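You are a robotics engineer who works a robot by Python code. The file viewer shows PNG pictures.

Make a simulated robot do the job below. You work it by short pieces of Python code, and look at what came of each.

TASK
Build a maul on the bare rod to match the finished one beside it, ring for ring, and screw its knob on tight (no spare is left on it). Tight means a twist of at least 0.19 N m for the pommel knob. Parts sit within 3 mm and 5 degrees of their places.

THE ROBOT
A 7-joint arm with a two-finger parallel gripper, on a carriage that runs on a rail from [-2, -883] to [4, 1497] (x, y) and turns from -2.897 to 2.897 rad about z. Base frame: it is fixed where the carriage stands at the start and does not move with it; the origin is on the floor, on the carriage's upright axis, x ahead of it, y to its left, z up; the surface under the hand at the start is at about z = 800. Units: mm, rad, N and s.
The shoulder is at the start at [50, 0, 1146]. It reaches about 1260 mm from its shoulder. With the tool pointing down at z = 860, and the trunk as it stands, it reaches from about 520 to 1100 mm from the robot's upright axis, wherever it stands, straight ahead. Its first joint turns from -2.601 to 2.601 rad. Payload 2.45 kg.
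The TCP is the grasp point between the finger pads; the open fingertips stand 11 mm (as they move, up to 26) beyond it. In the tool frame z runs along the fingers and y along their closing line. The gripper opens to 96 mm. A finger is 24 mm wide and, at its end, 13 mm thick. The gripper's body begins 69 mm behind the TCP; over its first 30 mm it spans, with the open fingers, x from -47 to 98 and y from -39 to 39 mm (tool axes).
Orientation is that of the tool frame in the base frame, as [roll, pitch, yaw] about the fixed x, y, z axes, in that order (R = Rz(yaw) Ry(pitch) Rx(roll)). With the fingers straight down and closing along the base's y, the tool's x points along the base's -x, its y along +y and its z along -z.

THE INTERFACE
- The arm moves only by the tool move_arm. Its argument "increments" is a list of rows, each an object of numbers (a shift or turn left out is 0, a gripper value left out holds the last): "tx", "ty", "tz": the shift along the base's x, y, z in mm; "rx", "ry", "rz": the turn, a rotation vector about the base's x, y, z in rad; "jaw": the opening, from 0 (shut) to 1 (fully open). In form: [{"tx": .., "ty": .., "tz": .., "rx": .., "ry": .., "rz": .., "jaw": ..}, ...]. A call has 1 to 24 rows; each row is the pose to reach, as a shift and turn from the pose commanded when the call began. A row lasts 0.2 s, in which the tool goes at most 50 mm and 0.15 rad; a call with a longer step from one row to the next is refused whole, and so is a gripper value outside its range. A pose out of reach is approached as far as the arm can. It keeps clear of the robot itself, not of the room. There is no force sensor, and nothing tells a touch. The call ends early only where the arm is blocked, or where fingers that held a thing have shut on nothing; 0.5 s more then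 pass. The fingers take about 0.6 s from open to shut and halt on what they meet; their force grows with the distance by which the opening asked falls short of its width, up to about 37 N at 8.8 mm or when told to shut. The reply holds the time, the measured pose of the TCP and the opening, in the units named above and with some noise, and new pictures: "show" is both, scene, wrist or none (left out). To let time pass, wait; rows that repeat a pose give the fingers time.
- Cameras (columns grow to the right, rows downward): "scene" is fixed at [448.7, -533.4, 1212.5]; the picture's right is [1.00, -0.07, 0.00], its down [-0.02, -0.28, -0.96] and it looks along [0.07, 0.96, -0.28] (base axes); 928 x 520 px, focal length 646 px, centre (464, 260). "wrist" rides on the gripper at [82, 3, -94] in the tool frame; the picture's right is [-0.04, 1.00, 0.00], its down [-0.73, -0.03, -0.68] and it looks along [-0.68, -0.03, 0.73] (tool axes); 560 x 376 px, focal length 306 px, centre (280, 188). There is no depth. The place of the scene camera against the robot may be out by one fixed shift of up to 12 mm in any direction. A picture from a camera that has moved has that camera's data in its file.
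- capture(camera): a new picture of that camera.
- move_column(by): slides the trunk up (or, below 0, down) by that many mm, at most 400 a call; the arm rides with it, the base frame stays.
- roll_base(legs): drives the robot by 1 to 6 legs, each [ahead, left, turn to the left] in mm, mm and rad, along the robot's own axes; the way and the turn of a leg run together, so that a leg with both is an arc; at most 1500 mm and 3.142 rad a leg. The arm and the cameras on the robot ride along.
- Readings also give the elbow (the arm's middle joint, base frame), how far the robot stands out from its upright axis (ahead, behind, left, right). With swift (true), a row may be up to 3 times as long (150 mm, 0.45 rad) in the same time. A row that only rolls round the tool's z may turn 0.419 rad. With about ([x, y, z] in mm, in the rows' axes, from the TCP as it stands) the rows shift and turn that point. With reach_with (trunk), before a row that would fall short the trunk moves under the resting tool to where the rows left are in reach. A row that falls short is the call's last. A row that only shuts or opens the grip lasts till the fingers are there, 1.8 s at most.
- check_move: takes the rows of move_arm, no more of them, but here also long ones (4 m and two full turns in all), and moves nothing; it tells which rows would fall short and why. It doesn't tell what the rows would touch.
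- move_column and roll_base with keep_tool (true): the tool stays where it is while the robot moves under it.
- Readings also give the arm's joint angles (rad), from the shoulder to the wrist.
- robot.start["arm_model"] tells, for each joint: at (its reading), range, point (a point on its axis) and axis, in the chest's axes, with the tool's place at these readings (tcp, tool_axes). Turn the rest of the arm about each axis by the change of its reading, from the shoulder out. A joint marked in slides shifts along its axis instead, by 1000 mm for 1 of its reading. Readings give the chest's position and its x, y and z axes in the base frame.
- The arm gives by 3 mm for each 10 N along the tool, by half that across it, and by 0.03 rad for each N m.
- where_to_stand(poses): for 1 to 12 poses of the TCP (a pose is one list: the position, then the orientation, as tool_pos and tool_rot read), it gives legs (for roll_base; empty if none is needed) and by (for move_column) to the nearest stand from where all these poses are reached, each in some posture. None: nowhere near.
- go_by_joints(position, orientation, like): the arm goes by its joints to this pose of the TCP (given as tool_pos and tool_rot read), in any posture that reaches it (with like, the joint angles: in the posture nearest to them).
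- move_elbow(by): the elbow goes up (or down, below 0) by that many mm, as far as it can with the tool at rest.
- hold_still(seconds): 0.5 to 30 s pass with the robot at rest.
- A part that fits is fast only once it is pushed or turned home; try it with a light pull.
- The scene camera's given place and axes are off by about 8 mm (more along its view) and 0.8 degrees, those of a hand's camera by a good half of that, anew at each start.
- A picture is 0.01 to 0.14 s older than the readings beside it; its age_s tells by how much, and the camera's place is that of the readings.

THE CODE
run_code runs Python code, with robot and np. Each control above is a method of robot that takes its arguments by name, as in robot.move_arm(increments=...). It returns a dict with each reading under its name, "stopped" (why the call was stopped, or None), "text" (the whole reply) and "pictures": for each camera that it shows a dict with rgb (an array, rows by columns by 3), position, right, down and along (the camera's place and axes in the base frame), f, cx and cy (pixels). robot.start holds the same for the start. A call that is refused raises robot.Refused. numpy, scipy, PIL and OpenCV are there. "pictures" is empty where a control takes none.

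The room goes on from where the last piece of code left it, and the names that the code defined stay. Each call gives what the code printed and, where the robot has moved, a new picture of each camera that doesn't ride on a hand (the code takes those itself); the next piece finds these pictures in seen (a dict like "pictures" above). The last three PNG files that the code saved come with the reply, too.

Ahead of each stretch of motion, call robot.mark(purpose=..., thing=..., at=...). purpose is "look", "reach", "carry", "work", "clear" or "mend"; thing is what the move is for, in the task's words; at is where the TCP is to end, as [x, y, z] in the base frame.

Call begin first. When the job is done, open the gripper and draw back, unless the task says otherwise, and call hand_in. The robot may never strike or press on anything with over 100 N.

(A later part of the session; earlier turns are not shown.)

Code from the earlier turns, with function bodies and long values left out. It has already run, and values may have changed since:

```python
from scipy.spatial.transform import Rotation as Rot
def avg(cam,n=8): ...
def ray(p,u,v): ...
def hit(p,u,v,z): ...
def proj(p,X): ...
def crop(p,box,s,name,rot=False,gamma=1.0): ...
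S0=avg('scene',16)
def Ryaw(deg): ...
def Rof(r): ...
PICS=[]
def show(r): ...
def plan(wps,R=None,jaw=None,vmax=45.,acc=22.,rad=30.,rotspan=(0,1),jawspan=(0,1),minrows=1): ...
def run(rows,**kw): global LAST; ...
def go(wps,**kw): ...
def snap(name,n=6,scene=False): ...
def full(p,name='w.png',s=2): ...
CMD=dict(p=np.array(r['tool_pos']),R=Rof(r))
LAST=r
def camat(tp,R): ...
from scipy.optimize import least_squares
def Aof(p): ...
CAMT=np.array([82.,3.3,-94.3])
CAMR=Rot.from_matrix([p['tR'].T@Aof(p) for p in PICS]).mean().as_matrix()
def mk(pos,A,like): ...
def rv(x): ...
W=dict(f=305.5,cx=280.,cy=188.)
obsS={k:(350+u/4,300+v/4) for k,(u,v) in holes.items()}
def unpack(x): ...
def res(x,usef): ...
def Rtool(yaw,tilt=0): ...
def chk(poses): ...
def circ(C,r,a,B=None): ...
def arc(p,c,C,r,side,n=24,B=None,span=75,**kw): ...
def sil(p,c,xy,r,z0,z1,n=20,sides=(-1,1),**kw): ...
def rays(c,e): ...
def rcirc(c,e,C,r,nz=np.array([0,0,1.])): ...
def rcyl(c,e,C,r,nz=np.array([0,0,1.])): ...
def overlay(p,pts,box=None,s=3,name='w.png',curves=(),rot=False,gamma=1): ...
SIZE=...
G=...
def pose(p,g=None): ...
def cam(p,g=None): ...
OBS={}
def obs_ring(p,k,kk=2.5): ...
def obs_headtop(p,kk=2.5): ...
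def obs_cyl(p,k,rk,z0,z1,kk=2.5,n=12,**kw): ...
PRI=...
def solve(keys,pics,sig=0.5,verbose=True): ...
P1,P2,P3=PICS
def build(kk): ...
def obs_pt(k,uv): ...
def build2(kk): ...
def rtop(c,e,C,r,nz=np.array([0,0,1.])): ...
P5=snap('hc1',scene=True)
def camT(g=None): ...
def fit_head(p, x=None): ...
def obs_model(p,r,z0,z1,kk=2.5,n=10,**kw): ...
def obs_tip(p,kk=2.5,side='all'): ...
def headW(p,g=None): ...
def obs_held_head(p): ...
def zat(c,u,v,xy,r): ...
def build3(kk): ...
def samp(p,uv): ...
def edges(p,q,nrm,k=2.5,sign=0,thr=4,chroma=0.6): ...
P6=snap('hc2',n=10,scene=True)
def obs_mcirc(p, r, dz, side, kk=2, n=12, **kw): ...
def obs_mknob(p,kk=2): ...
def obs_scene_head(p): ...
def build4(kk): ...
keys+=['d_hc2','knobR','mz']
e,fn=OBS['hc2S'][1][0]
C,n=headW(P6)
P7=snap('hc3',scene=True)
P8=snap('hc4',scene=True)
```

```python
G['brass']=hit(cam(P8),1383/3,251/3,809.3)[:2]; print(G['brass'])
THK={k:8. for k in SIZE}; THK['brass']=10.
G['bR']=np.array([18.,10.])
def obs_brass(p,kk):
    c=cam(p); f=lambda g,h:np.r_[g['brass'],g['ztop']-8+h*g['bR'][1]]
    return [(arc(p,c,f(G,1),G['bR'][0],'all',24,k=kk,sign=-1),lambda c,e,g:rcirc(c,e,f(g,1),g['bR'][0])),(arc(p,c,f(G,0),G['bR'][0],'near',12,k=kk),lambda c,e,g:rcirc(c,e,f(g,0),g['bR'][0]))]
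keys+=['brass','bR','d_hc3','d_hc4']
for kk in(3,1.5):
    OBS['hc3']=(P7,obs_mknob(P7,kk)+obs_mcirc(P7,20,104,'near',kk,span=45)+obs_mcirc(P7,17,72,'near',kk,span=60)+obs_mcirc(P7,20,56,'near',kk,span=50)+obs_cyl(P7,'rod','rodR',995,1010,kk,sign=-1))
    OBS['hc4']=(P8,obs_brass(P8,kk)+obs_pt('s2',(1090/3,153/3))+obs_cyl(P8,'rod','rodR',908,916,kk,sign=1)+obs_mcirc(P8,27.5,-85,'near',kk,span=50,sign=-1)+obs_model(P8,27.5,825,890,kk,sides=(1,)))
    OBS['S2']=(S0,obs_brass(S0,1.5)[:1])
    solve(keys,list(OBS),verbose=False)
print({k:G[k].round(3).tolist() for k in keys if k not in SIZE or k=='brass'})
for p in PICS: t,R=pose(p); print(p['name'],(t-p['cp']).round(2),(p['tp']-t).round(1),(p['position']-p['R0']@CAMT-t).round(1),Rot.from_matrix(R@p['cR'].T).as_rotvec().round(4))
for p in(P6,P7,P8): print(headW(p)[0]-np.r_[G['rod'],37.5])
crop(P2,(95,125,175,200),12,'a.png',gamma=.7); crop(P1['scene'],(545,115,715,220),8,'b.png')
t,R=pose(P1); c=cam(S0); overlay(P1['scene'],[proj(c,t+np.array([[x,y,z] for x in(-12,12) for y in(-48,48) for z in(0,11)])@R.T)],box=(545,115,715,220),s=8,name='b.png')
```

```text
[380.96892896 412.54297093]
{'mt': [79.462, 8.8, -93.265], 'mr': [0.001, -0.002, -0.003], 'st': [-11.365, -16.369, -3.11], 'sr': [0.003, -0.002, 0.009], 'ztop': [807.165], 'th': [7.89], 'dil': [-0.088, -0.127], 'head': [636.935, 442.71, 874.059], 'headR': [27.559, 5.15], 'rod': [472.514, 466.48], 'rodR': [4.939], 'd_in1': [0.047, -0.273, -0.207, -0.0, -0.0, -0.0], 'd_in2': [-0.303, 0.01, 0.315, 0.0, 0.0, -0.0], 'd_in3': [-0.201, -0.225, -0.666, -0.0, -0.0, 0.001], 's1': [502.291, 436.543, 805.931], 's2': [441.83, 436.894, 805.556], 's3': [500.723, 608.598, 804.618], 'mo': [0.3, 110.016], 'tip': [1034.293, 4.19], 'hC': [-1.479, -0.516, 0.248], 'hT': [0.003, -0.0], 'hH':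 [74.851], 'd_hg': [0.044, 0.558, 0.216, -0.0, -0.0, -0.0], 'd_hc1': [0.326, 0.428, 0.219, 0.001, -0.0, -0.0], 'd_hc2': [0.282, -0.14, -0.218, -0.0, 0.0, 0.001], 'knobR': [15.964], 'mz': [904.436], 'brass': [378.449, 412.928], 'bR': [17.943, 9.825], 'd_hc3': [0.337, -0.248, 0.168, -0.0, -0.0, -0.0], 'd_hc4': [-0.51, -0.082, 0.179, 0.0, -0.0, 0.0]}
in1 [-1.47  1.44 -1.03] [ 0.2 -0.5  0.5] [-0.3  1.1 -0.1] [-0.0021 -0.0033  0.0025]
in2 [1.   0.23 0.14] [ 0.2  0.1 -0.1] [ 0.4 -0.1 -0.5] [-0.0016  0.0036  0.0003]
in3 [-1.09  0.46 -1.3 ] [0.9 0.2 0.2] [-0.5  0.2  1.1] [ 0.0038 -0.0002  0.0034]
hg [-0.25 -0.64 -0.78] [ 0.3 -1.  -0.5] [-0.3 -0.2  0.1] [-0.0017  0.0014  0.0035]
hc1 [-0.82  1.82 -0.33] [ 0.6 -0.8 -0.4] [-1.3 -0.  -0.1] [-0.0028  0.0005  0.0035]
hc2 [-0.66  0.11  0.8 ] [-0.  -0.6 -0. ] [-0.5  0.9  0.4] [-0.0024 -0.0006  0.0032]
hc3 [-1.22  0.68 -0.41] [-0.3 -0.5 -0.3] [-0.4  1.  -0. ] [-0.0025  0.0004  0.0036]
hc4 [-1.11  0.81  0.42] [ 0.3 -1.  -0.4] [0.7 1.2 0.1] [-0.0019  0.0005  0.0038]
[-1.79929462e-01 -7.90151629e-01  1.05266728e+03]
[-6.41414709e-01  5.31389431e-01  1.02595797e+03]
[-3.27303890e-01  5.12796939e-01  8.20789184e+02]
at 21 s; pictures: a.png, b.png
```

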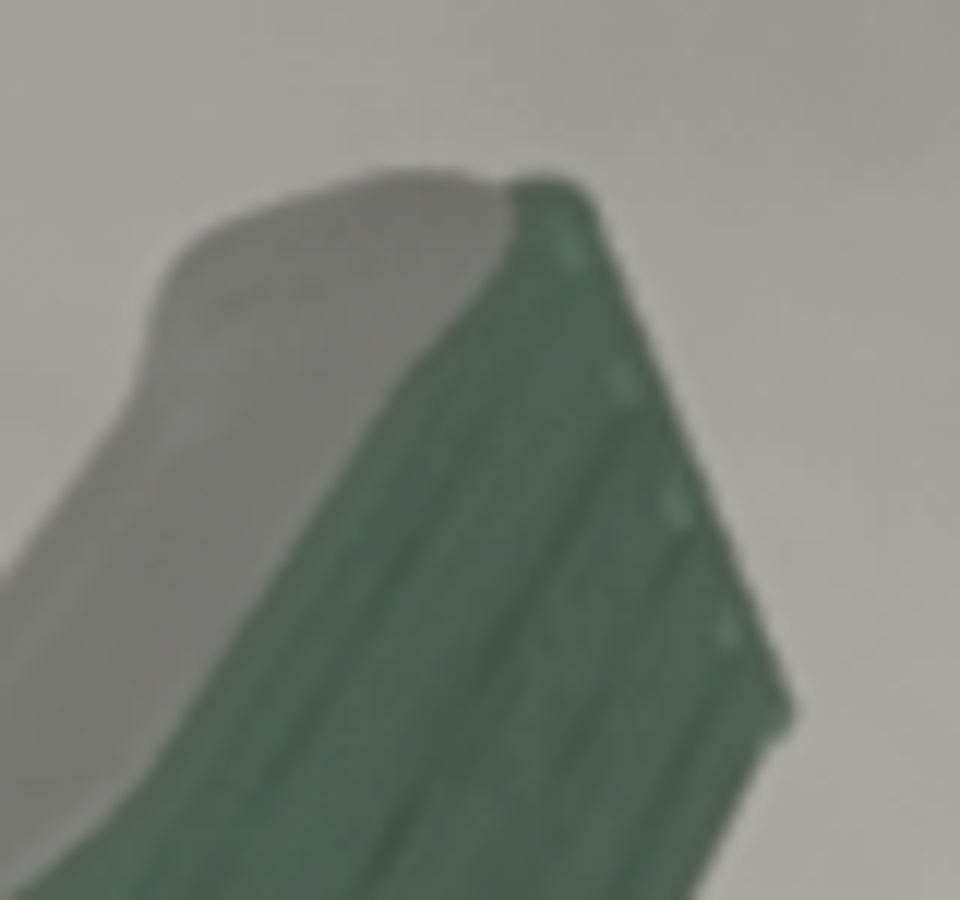

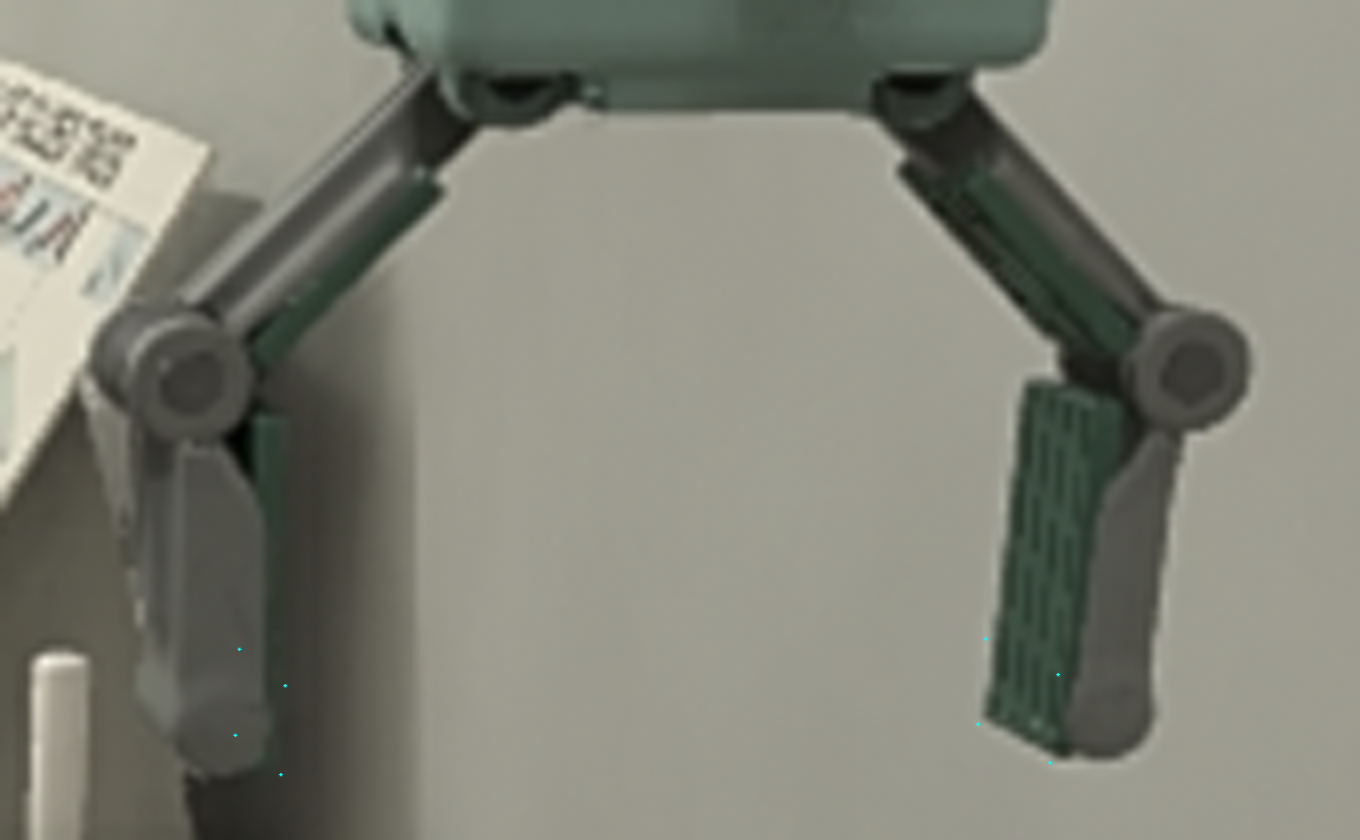

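```python
def ext(w): return 26-54*(1-np.sqrt(1-((w/2-11)/54)**2))
def box(x,y,z,n=(4,4,5)): return np.stack(np.meshgrid(np.linspace(*x,n[0]),np.linspace(*y,n[1]),np.linspace(*z,n[2])),-1).reshape(-1,3)
def hand(w):
    e=ext(w); P=[box((-32,32),(-39,39),(-125,-69),(8,9,5)),box((65,110),(-12,22),(-128,-80))]
    for s_ in(-1,1):
        P+=[box((-12,12),(s_*w/2,s_*(w/2+13)),(e-45,e)),box((-16,16),(s_*(w/2+6),s_*(w/2+22)),(e-57,e-41))]
    P+=[circ([0,0,z],62,np.linspace(0,6.28,30)) for z in np.linspace(-270,-105,8)]
    return np.concatenate(P)
TOP=[895.]
def clearance(rows,w):
    H=hand(w); out=[]
    obst=[(G['rod'],5,1035),(G['rod'],27.5,895),(G['rod'],20,TOP[0]),(G['model'],27.5,895),(G['model'],20,1050)]
    for r in rows:
        X=CMD['p']+[r.get(k,0) for k in('tx','ty','tz')]+H@(rv([r.get(k,0) for k in('rx','ry','rz')])@CMD['R']).T
        out.append(int(min(np.hypot(np.maximum(np.linalg.norm(X[:,:2]-xy,axis=1)-rr,0),np.maximum(X[:,2]-zt,0)).min() for xy,rr,zt in obst)))
    return out
rows=plan([[522,424,917],[450,385,920],[379,412,890],[378.5,412.9,860]],R=Rtool(90),rotspan=(0.2,0.95),jaw=54,jawspan=(0.45,1),rad=35)
cl=clearance(rows,76); print(cl); assert min(cl)>=8
robot.mark(purpose='clear',thing='maul head',at=[522,424,917])
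run([dict(tz=-1.,jaw=44/96),dict(tz=-1.,jaw=76/96)])
robot.mark(purpose='reach',thing='brass ring',at=[378.5,413,827])
go([[522,424,917],[450,385,920],[379,412,890],[378.5,412.9,860]],R=Rtool(90),rotspan=(0.2,0.95),jaw=54,jawspan=(0.45,1),rad=35)
p=snap('b0',scene=True); full(p,s=3)
```

```text
[10, 10, 18, 22, 15, 12, 11, 15, 21, 22, 23]
n 2 cmd [473.9 465.  856. ] err [-0.9  0.4  0. ] roterr [-0.0017  0.0009  0.004 ] w 75.5 t 21.9 J [-0.84, 1.405, 0.182, 0.182, 0.789, -1.48, -1.714] chest [-0.9, -235.1, 1145.7]
n 11 cmd [378.5 412.9 860. ] err [-0.1  1.  -0.1] roterr [ 0.001  -0.0036  0.0048] w 53.5 t 24.7 J [-1.103, 1.473, 0.136, 0.136, -0.002, -1.471, -0.471] chest [-0.9, -235.2, 1145.7]
at 25 s; pictures: scene, w.png
```

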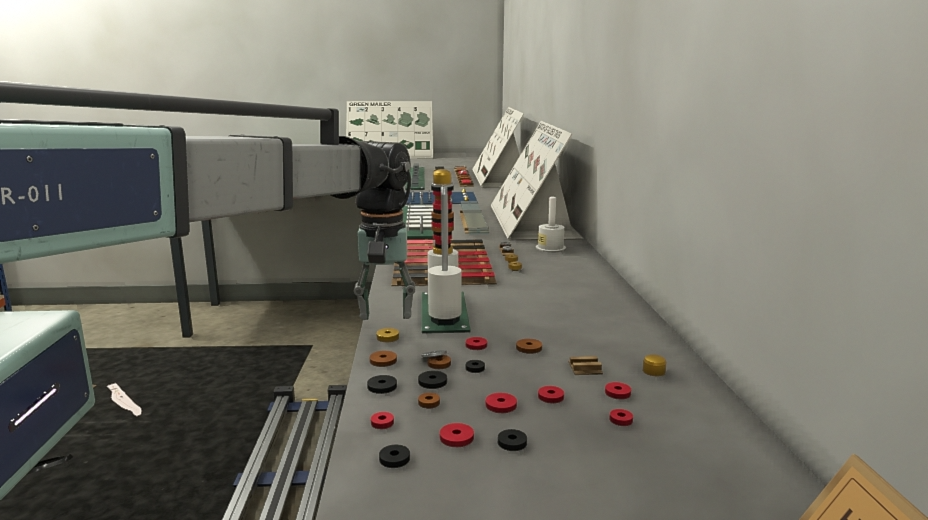

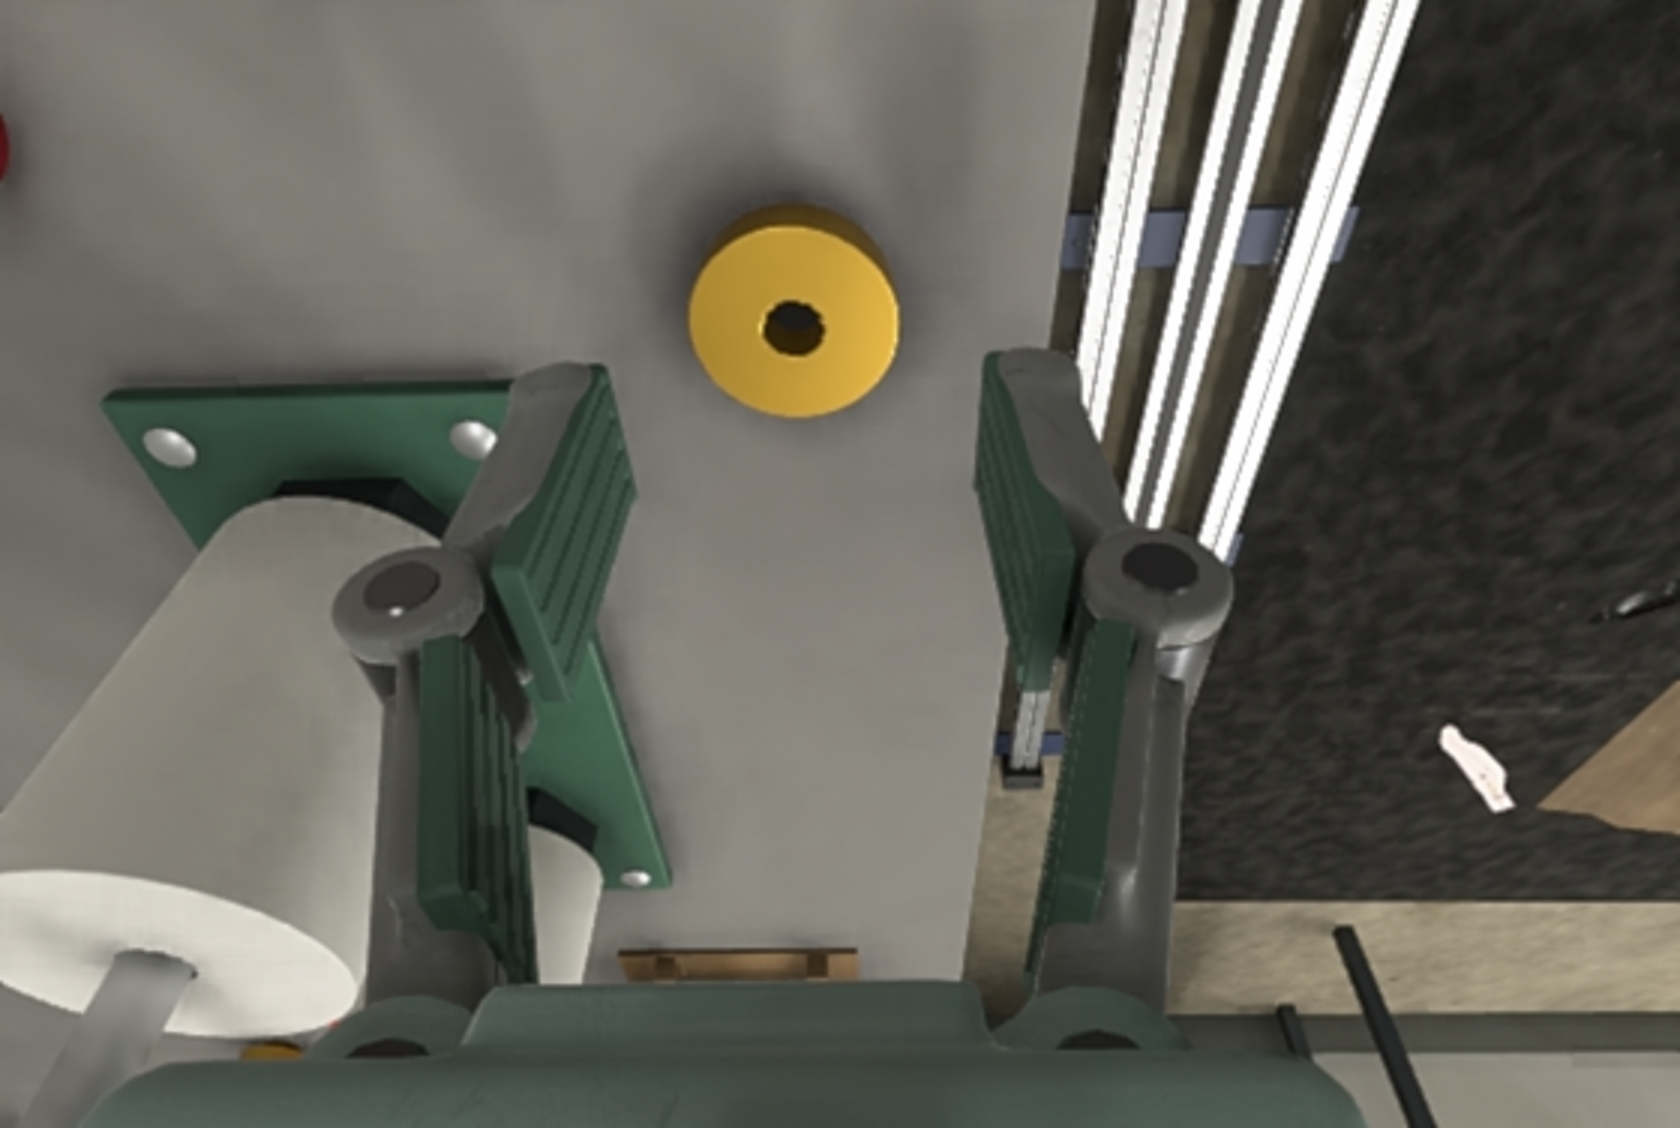

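```python
P9=p; G['d_b0']=np.zeros(6); keys.append('d_b0')
for kk in(3,1.5):
    OBS['b0']=(P9,obs_brass(P9,kk)+obs_pt('s1',(169.5/3,447/3)))
    solve(keys,list(OBS),verbose=False)
def summary(): print({k:G[k].round(4 if k in('mr','sr') else 2).tolist() for k in ('mt','mr','ztop','rod','tip','mz','brass','bR')})
summary(); print(pose(P9)[0]-P9['cp'])
c=camT()
for y,uv in((-26.9,(609,367)),(-26.9,(637,492)),(26.9,(984,355)),(26.9,(974,484))):
    d=ray(c,uv[0]/3,uv[1]/3); print((c['position']+d*(y-c['position'][1])/d[1]).round(1),(c['position']+d*(22.2-c['position'][2])/d[2]).round(1))
print(ext(53.5))
e=arc(P9,cam(P9),np.r_[G['rod'],894.5],27.5,'all',40,k=4,sign=-1); s_=least_squares(lambda x:rcirc(cam(P9),e,x,27.5),np.r_[G['rod'],894.5],loss='cauchy',f_scale=.4); print(s_.x)
```

```text
{'mt': [79.52, 8.96, -93.62], 'mr': [0.0014, -0.0017, -0.0031], 'ztop': [807.57], 'rod': [472.88, 466.17], 'tip': [1034.56, 4.19], 'mz': [904.69], 'brass': [379.17, 412.71], 'bR': [17.91, 9.81]}
[-1.61635606  1.85724681 -0.79814457]
[ 12.2 -26.9  21.9] [ 12.1 -27.   22.2]
[ -9.9 -26.9  21.1] [-10.8 -27.2  22.2]
[11.4 26.9 23.3] [12.1 26.7 22.2]
[-11.9  26.9  23.2] [-11.1  26.7  22.2]
23.652081274620485
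[472.46538426 466.1067878  894.91383136]
at 25 s; pictures: none, as the robot has not moved
```

```python
rows=plan([[380.4,411.3,827.6]]); rows.append(dict(rows[-1])); rows.append(dict(rows[-1],jaw=30/96))
run(rows)
p=snap('b1',scene=True); full(p,s=3); print(pose(p)[0]-p['cp'])
```

```text
n 4 cmd [380.4 411.3 827.6] err [-0.6  1.9 -1.3] roterr [ 0.001  -0.0026 -0.0032] w 36.4 t 26.3 J [-1.1, 1.429, 0.138, 0.138, -0.002, -1.428, -0.468] chest [-0.9, -235.2, 1145.7]
[-1.04426925  1.87750253 -2.27283693]
at 26 s; pictures: scene, w.png
```

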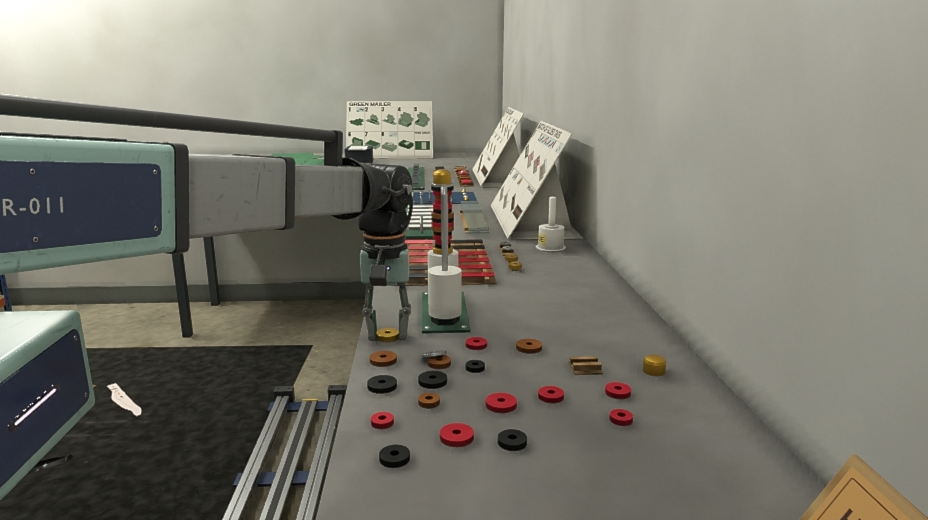

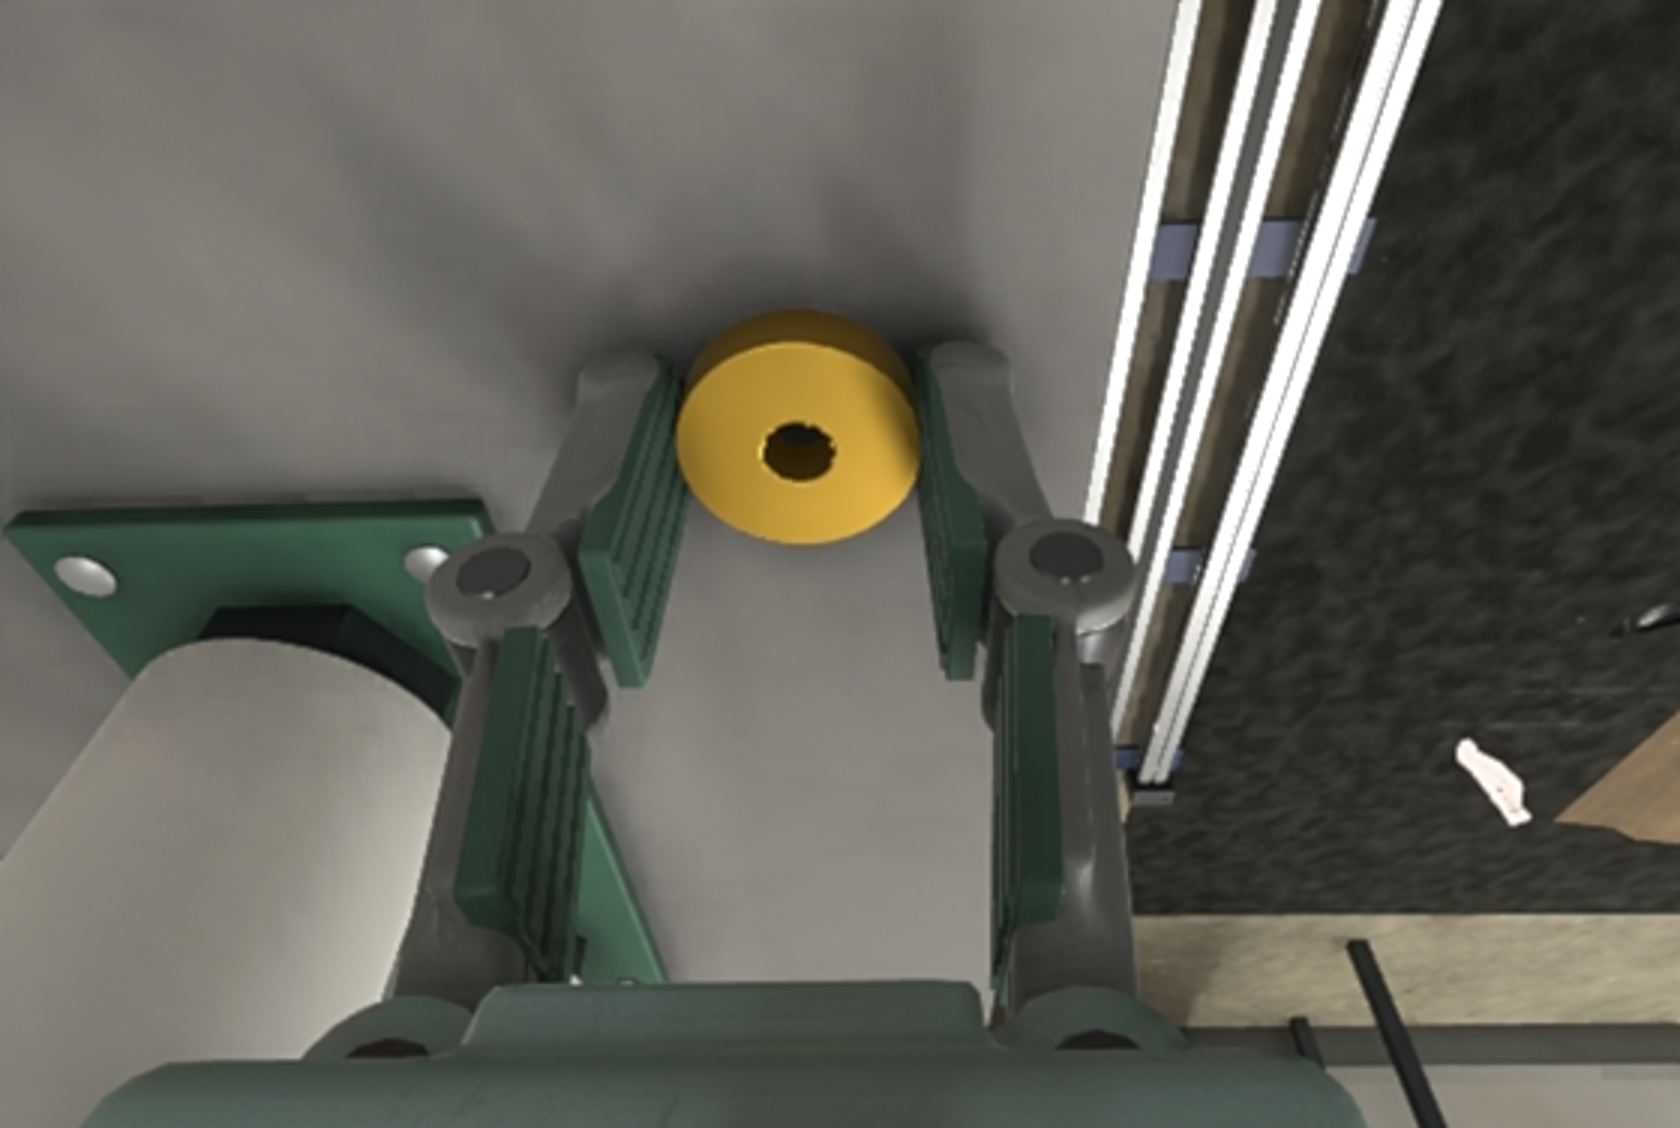

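```python
def fit_held(p,k,x=None,tilt_sig=0.02,pr=True):
    # centre of the ring's top face, from the TCP, in the axes of the commanded pose
    Rn=p['cR']; c=mk(Rn@G['mt'],Rn@rv(G['mr'])@CAMR,W); r=SIZE[k]/2-0.04; th=THK[k]
    x=np.array([0,0,-26.5+th,0,0]) if x is None else np.array(x,float); t0=x[3:].copy()
    for kk in(4,2,1.5):
        B=rv([x[3],x[4],0]); nz=B[:,2]
        ef=arc(p,c,x[:3],r,'far',30,B=B,span=80,k=kk); en=arc(p,c,x[:3],r,'near',24,B=B,span=65,k=min(kk,3),sign=-1)
        eb=arc(p,c,x[:3]-th*nz,r,'near',20,B=B,span=60,k=min(kk,3)); eh=arc(p,c,x[:3],5.4,'all',20,B=B,k=kk,sign=1)
        def f(x):
            nz=rv([x[3],x[4],0])[:,2]; h=rcirc(c,eh,x[:3],5.4,nz)
            return np.r_[rcirc(c,np.r_[ef,en],x[:3],r,nz),rcirc(c,eb,x[:3]-th*nz,r,nz),(h-np.median(h))*(0.2 if k=='brass' else 0.7),(x[3:]-t0)/tilt_sig*0.3]
        s=least_squares(f,x,loss='cauchy',f_scale=0.3,x_scale=[1,1,1,.02,.02]); x=s.x
    if pr: print(k,'in hand',x[:3].round(2),x[3:].round(3),'med',np.median(np.abs(s.fun)).round(2),[len(e) for e in(ef,en,eb,eh)])
    return x,[ef,en,eb,eh]
P10=p; x,E=fit_held(P10,'brass'); t,R=pose(P10); print(t+R@P10['cR'].T@x[:3]); overlay(P10,E,box=(200,90,330,190),s=7,name='a.png')
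fit_held(P10,'brass',tilt_sig=0.001)
robot.mark(purpose='carry',thing='brass ring',at=[473,466,972])
go([[380.4,411.3,900],[420,436,1085],[473.5,465.3,1078]],rad=50)
p=snap('b2',scene=True); full(p,s=3); print(pose(p)[0]-p['cp']); x,E=fit_held(p,'brass')
```

```text
brass in hand [  0.31   0.21 -16.99] [-0.002  0.008] med 0.09 [30, 24, 20, 20]
[379.70643132 413.4201433  808.33990028]
brass in hand [  0.3    0.27 -17.08] [-0.  0.] med 0.1 [30, 24, 20, 20]
n 9 cmd [ 473.5  465.3 1078. ] err [-0.3 -0.5 -1.4] roterr [ 0.001  -0.0026 -0.0032] w 36.4 t 28.6 J [-1.028, 1.749, 0.185, 0.185, 0.0, -1.747, -0.539] chest [-0.9, -235.1, 1145.7]
[-1.02655678 -0.21334749 -1.56614703]
brass in hand [  0.35   0.32 -17.09] [0.004 0.008] med 0.1 [30, 24, 20, 20]
at 29 s; pictures: scene, a.png, w.png
```

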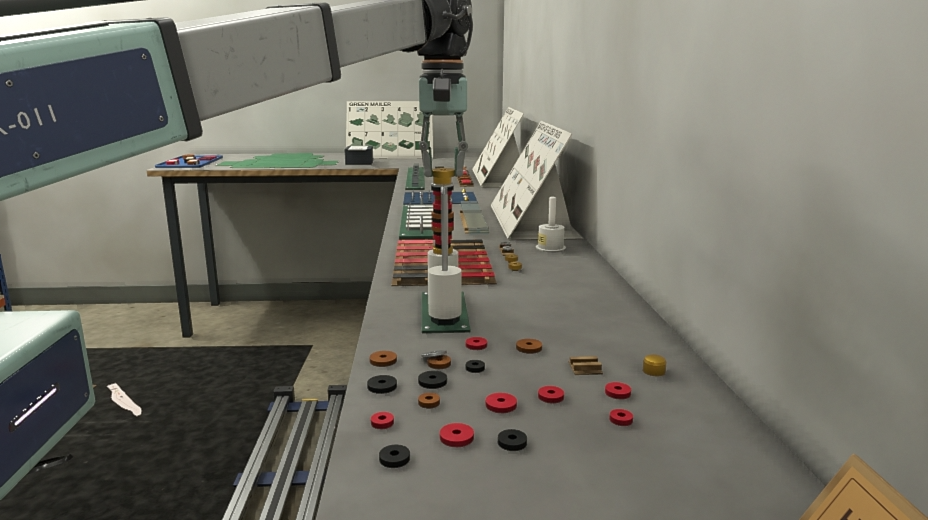

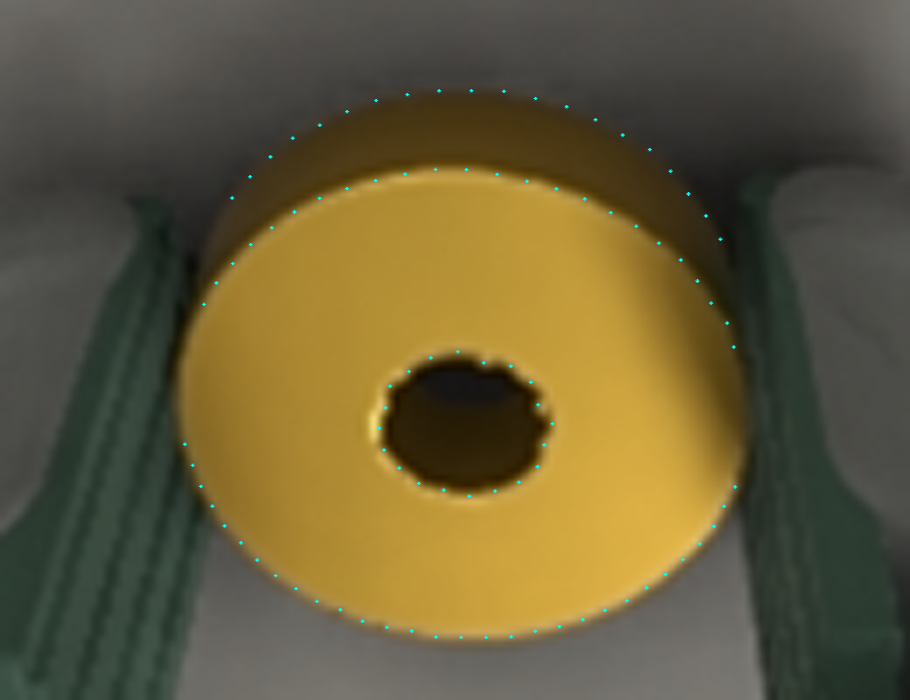

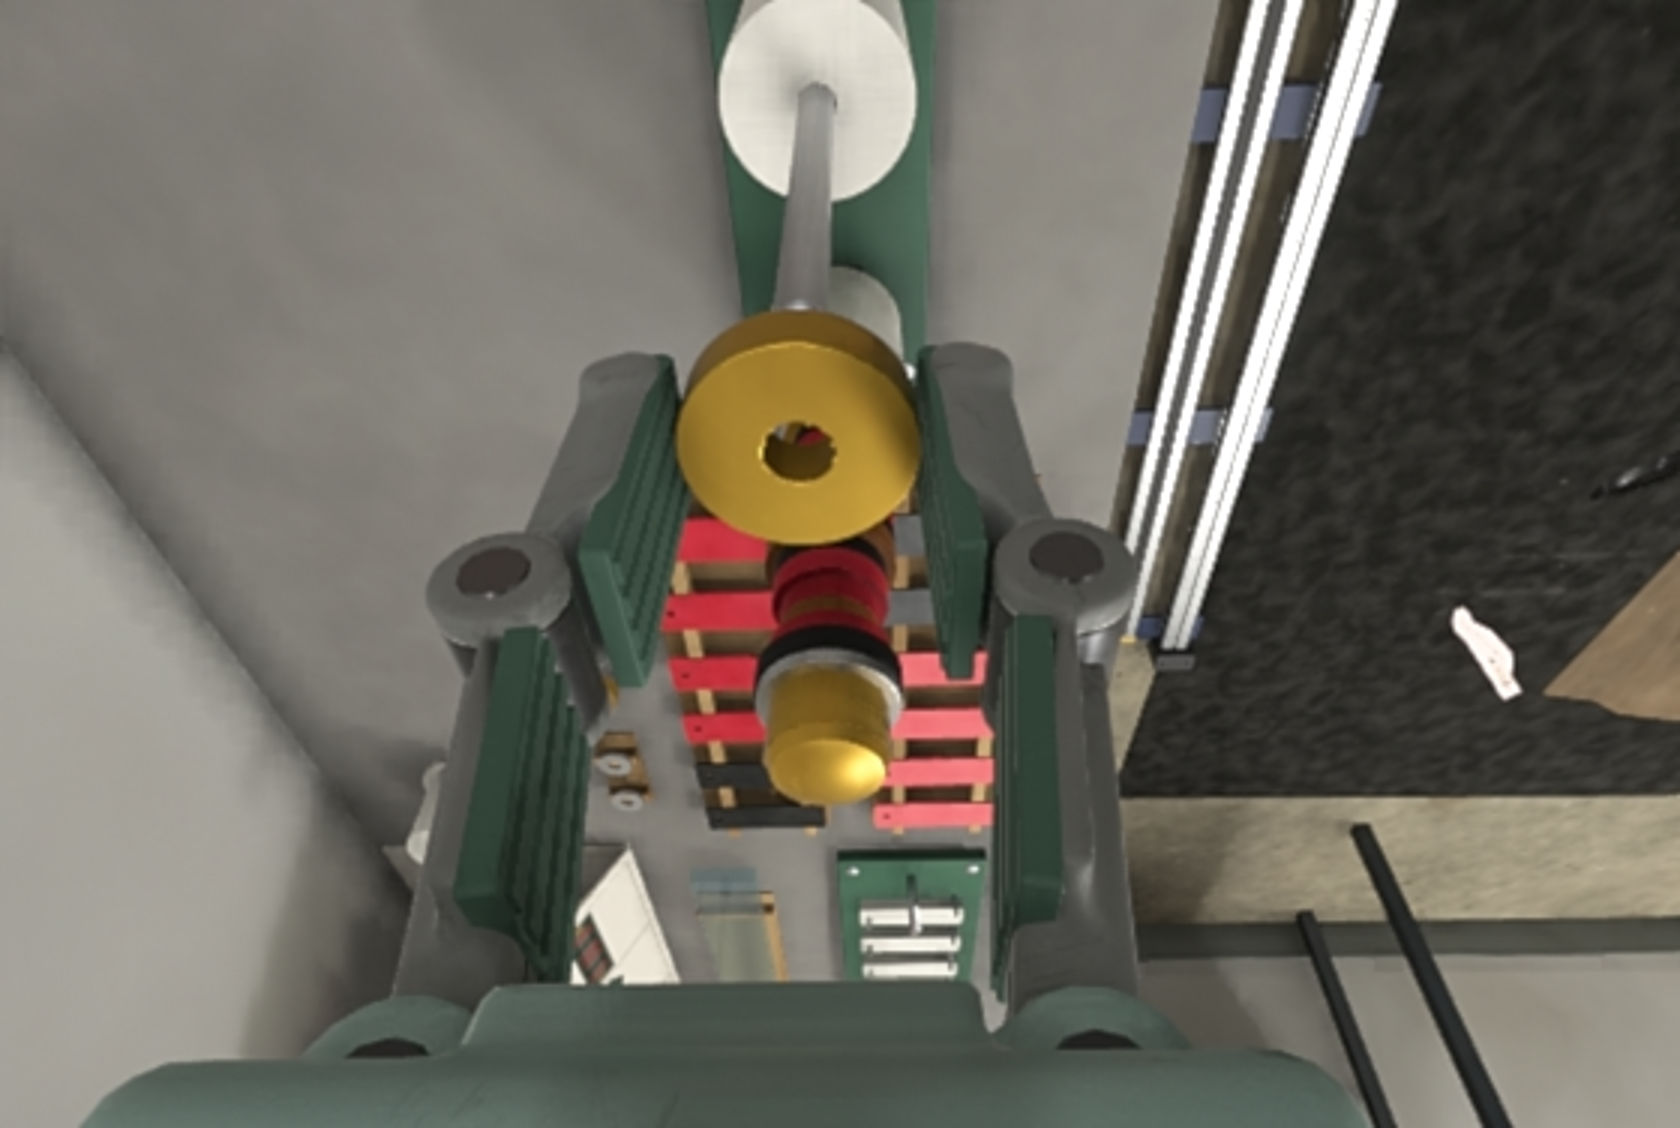

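```python
G['ho']=np.zeros(2); PRI['ho']=(np.zeros(2),0.3)
def obs_newhead(p,kk):
    f=lambda g:np.r_[g['rod']+g['ho'],g['mz'][0]-10]; c=cam(p)
    e=arc(p,c,f(G),27.5,'all',40,k=kk,sign=-1); q=proj(c,f(G)); e=e[(np.abs(e[:,0]-q[0]+3)>11)|(e[:,1]<q[1])]
    return [(e,lambda c,e,g:rcirc(c,e,f(g),27.5))]
P11=p; G['d_b2']=np.zeros(6); G['d_b1']=np.zeros(6); keys+=['d_b2','ho']
for kk in(3,1.5):
    OBS['b2']=(p,obs_newhead(p,kk)+obs_cyl(p,'rod','rodR',905,1005,kk,n=16)+obs_mknob(p,kk)+obs_mcirc(p,20,104,'near',kk,span=50)+obs_mcirc(p,17,72,'near',kk,span=60))
    OBS['b0h']=(P9,[(arc(P9,cam(P9),np.r_[G['rod'],894.5],27.5,'all',30,k=kk,sign=-1),lambda c,e,g:rcirc(c,e,np.r_[g['rod']+g['ho'],g['mz'][0]-10],27.5))])
    solve(keys,list(OBS),verbose=False)
summary(); print(G['ho'],G['d_b2'].round(4))
print([(len(e),np.median(fn(cam(p),e,G)).round(2),np.std(fn(cam(p),e,G)).round(2)) for e,fn in OBS['b2'][1]])
t,R=pose(p); print(t-p['cp']); B=R@p['cR'].T; bot=t+B@(x[:3]-10*rv([x[3],x[4],0])[:,2]); print(bot-np.r_[G['rod'],G['tip'][0]])
overlay(p,[e for e,_ in OBS['b2'][1]]+E,box=(200,0,340,280),s=5)
```

```text
{'mt': [79.37, 9.1, -93.93], 'mr': [0.0014, -0.0019, -0.0031], 'ztop': [808.01], 'rod': [472.97, 465.98], 'tip': [1035.0, 4.19], 'mz': [905.14], 'brass': [379.31, 412.55], 'bR': [17.88, 9.81]}
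[-0.36923905 -0.11846364] [-8.013e-01  3.117e-01 -1.429e-01  2.000e-04  1.000e-04  1.000e-04]
[(28, np.float64(-0.15), np.float64(0.26)), (32, np.float64(0.05), np.float64(0.21)), (15, np.float64(0.09), np.float64(0.44)), (10, np.float64(-0.05), np.float64(0.13)), (10, np.float64(-0.02), np.float64(0.09))]
[-1.82783998  0.09834094 -1.7090136 ]
[-0.98945829 -0.15778433 14.202023  ]
at 29 s; pictures: w.png
```

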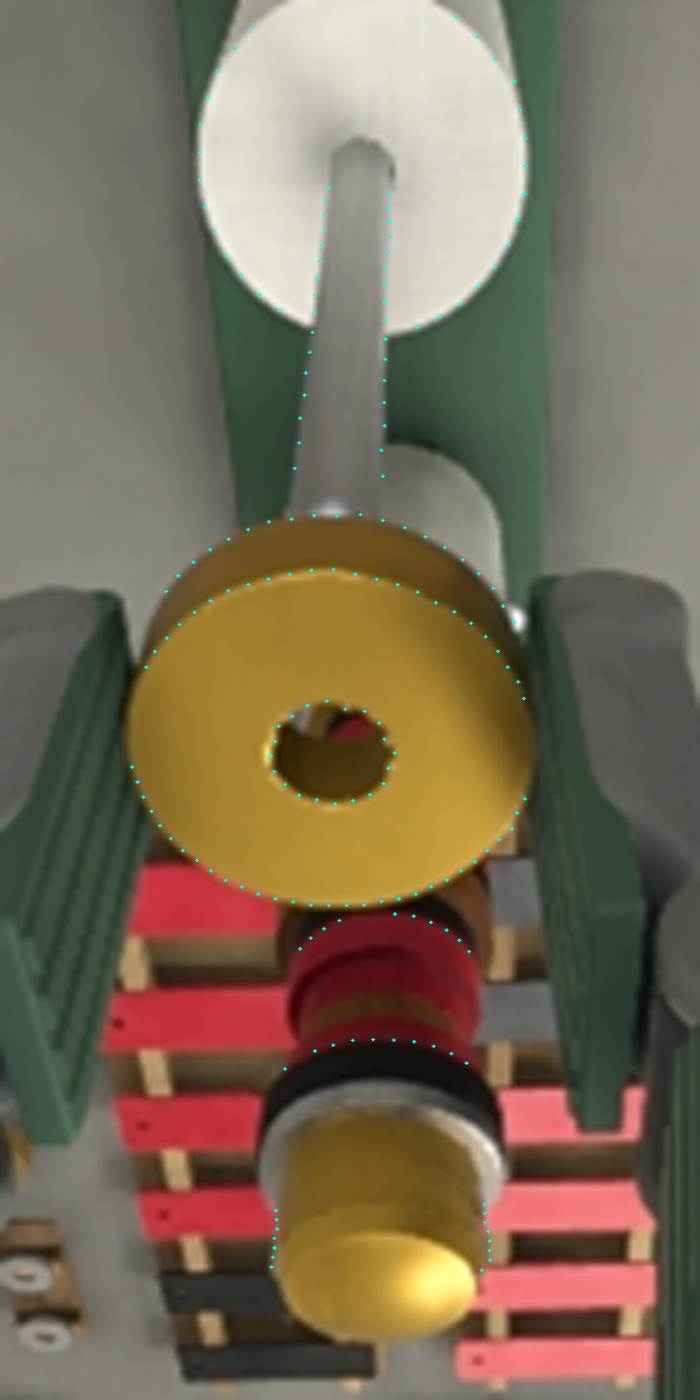

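```python
def locate(p,head=True,pr=True):
    n='d_'+p['name']; G[n]=np.zeros(6); z=p['cp'][2]
    for kk in(3,1.5):
        ob=obs_cyl(p,'rod','rodR',min(TOP[0]+12,z-85),z-75,kk,n=16) if z-75>TOP[0]+15 else []
        if head: ob+=obs_newhead(p,kk)
        if z>1030: ob+=obs_mknob(p,kk)+obs_mcirc(p,20,104,'near',kk,n=20,span=50)+obs_mcirc(p,17,72,'near',kk,n=20,span=60)
        OBS[p['name']]=(p,ob); solve([n],[p['name']],verbose=False,sig=0.3)
    t,R=pose(p)
    if pr: print('pose err',(t-p['cp']).round(2),Rot.from_matrix(R@p['cR'].T).as_rotvec().round(4),[(len(e),float(np.median(np.abs(fn(cam(p),e,G))).round(2))) for e,fn in ob if len(e)])
    return t,R
def offset(p,k,x):
    t,R=pose(p); B=R@p['cR'].T; nz=rv([x[3],x[4],0])[:,2]; o=t+B@(x[:3]-THK[k]*nz)-np.r_[G['rod'],G['tip'][0]]; print('underside from tip',o.round(2),'tilt',(B@nz)[:2].round(3)); return o
run([dict(tx=1.0,ty=.15,tz=z) for z in(-7,-12,-15,-18,-21)])
p=snap('b3'); locate(p); x,E=fit_held(p,'brass',x); offset(p,'brass',x); full(p)
```

```text
n 5 cmd [ 474.5  465.4 1057. ] err [-1.  -0.2  0.7] roterr [ 0.001  -0.0026 -0.0032] w 36.4 t 30.1 J [-1.026, 1.724, 0.185, 0.185, 0.0, -1.721, -0.541] chest [-0.9, -235.1, 1145.7]
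pose err [-1.56  0.09 -1.31] [ 0.0021 -0.0021 -0.0029] [(32, 0.14), (35, 0.15), (15, 0.18), (18, 0.09), (20, 0.08)]
brass in hand [  0.21   0.48 -16.75] [0.003 0.012] med 0.1 [30, 24, 20, 20]
underside from tip [ 0.11  0.12 -6.05] tilt [ 0.01  -0.005]
at 30 s; pictures: scene, w.png
```

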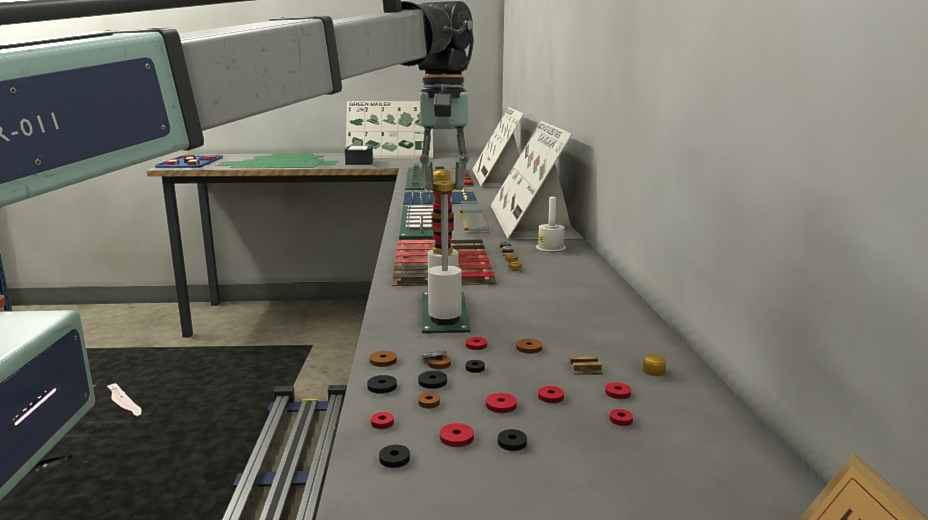

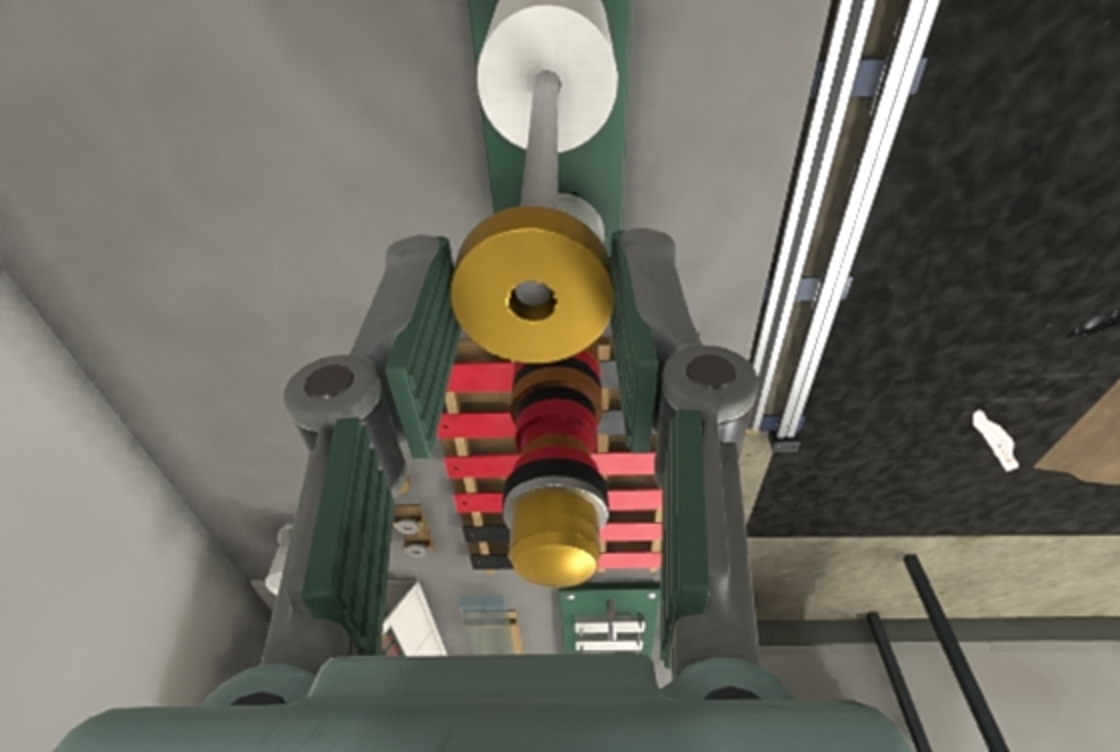

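```python
G['tanB']=hit(cam(S0),*obsS['tanB'],808)[:2]; print(G['tanB'],hit(cam(P2),1432/3,517/3,810))
ORDER=['blkD','redA','redC','blkE','tanD','redD','blkA','tanA','blkB','redE','redG','tanC','redF','blkC']
LEFT=set(ORDER)|{'tanB','redB'}
def table_clear(k,yaw,w):
    R=Rtool(yaw); F=np.concatenate([box((-12,12),(s_*w/2,s_*(w/2+13)),(0,0),(9,6,1)) for s_ in(-1,1)])@R.T; F=F[:,:2]+G[k]
    ob=[(G[j],SIZE[j]/2,j) for j in LEFT if j!=k]+[(np.array([452.,330]),20,'washer')]
    return min((round(float(np.linalg.norm(F-xy,axis=1).min()-r),1),j) for xy,r,j in ob)
for k in ORDER: print(k,SIZE[k],G[k].round(1),[table_clear(k,y,SIZE[k]+14) for y in(70,90,115)])
def lower_release(k,x,name):
    z=max(975.,TOP[0]+THK[k]-x[2]+1.3+0.7)
    rows=plan([[CMD['p'][0],CMD['p'][1],z]],vmax=24,acc=10); rows.append(dict(rows[-1])); rows.append(dict(rows[-1],jaw=(SIZE[k]+14)/96))
    run(rows); TOP[0]+=THK[k]
def fetch(k,prev,name,yaw=90,z=827.5):
    P=CMD['p']; T=np.r_[G[k]+[1.0,-0.3],z]; out=P+[0,-48,14]
    robot.mark(purpose='reach',thing=name,at=T.tolist())
    w=SIZE[k]+14
    rows=plan([out,T+[0,0,55],T],R=Rtool(yaw),rotspan=(0.25,0.85),jaw=w,jawspan=(0.25,1),rad=[20,35],acc=18)
    cl=clearance(rows,max(w,LAST['grip_width'])); print(cl,table_clear(k,yaw,w))
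    rows.append(dict(rows[-1])); rows.append(dict(rows[-1],jaw=(SIZE[k]-6)/96)); run(rows); LEFT.discard(k)
    p=snap(k+'1'); x,E=fit_held(p,k); return p,x,E
lower_release('brass',x,'brass ring')
p=snap('b4'); full(p,'a.png')
```

```text
[458.47549955 311.85754539] [450.39418255 329.74809091 810.        ]
blkD 28 [509.5 292.5] [(3.5, 'tanB'), (1.5, 'tanB'), (10.4, 'tanB')]
redA 28 [385.2 150.8] [(36.7, 'tanC'), (26.9, 'tanC'), (23.5, 'tanC')]
redC 34 [517.9 372.9] [(23.3, 'tanD'), (22.3, 'washer'), (20.9, 'washer')]
blkE 34 [536.3  98.3] [(7.3, 'redB'), (6.2, 'redB'), (11.3, 'redB')]
tanD 40 [598.1 358.6] [(23.3, 'redC'), (23.3, 'redC'), (26.9, 'redC')]
redD 40 [533.8 185.3] [(16.0, 'redE'), (11.3, 'redE'), (11.9, 'redE')]
blkA 40 [379.7 245.5] [(9.0, 'blkC'), (8.3, 'blkC'), (7.2, 'blkC')]
tanA 40 [376.8 326.3] [(14.0, 'washer'), (15.2, 'washer'), (13.9, 'washer')]
blkB 34 [402.8  74.3] [(31.1, 'redB'), (22.9, 'redB'), (23.3, 'redB')]
redE 34 [601.6 203. ] [(14.7, 'redD'), (11.3, 'redD'), (11.9, 'redD')]
redG 28 [675.9 140.1] [(42.1, 'redF'), (39.4, 'redF'), (27.0, 'redF')]
tanC 28 [442.3 196.6] [(23.4, 'blkA'), (26.7, 'blkA'), (18.4, 'blkC')]
redF 34 [692.2 208.3] [(35.2, 'redE'), (36.6, 'redE'), (29.4, 'redG')]
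blkC 40 [448.  254.8] [(9.0, 'blkA'), (8.3, 'blkA'), (7.2, 'blkA')]
n 8 cmd [474.5 465.4 975. ] err [-0.8  0.2 -0.5] roterr [ 0.001  -0.0026 -0.0032] w 50.1 t 31.9 J [-1.026, 1.625, 0.18, 0.18, 0.0, -1.623, -0.541] chest [-0.9, -235.1, 1145.7]
at 32 s; pictures: scene, a.png
```

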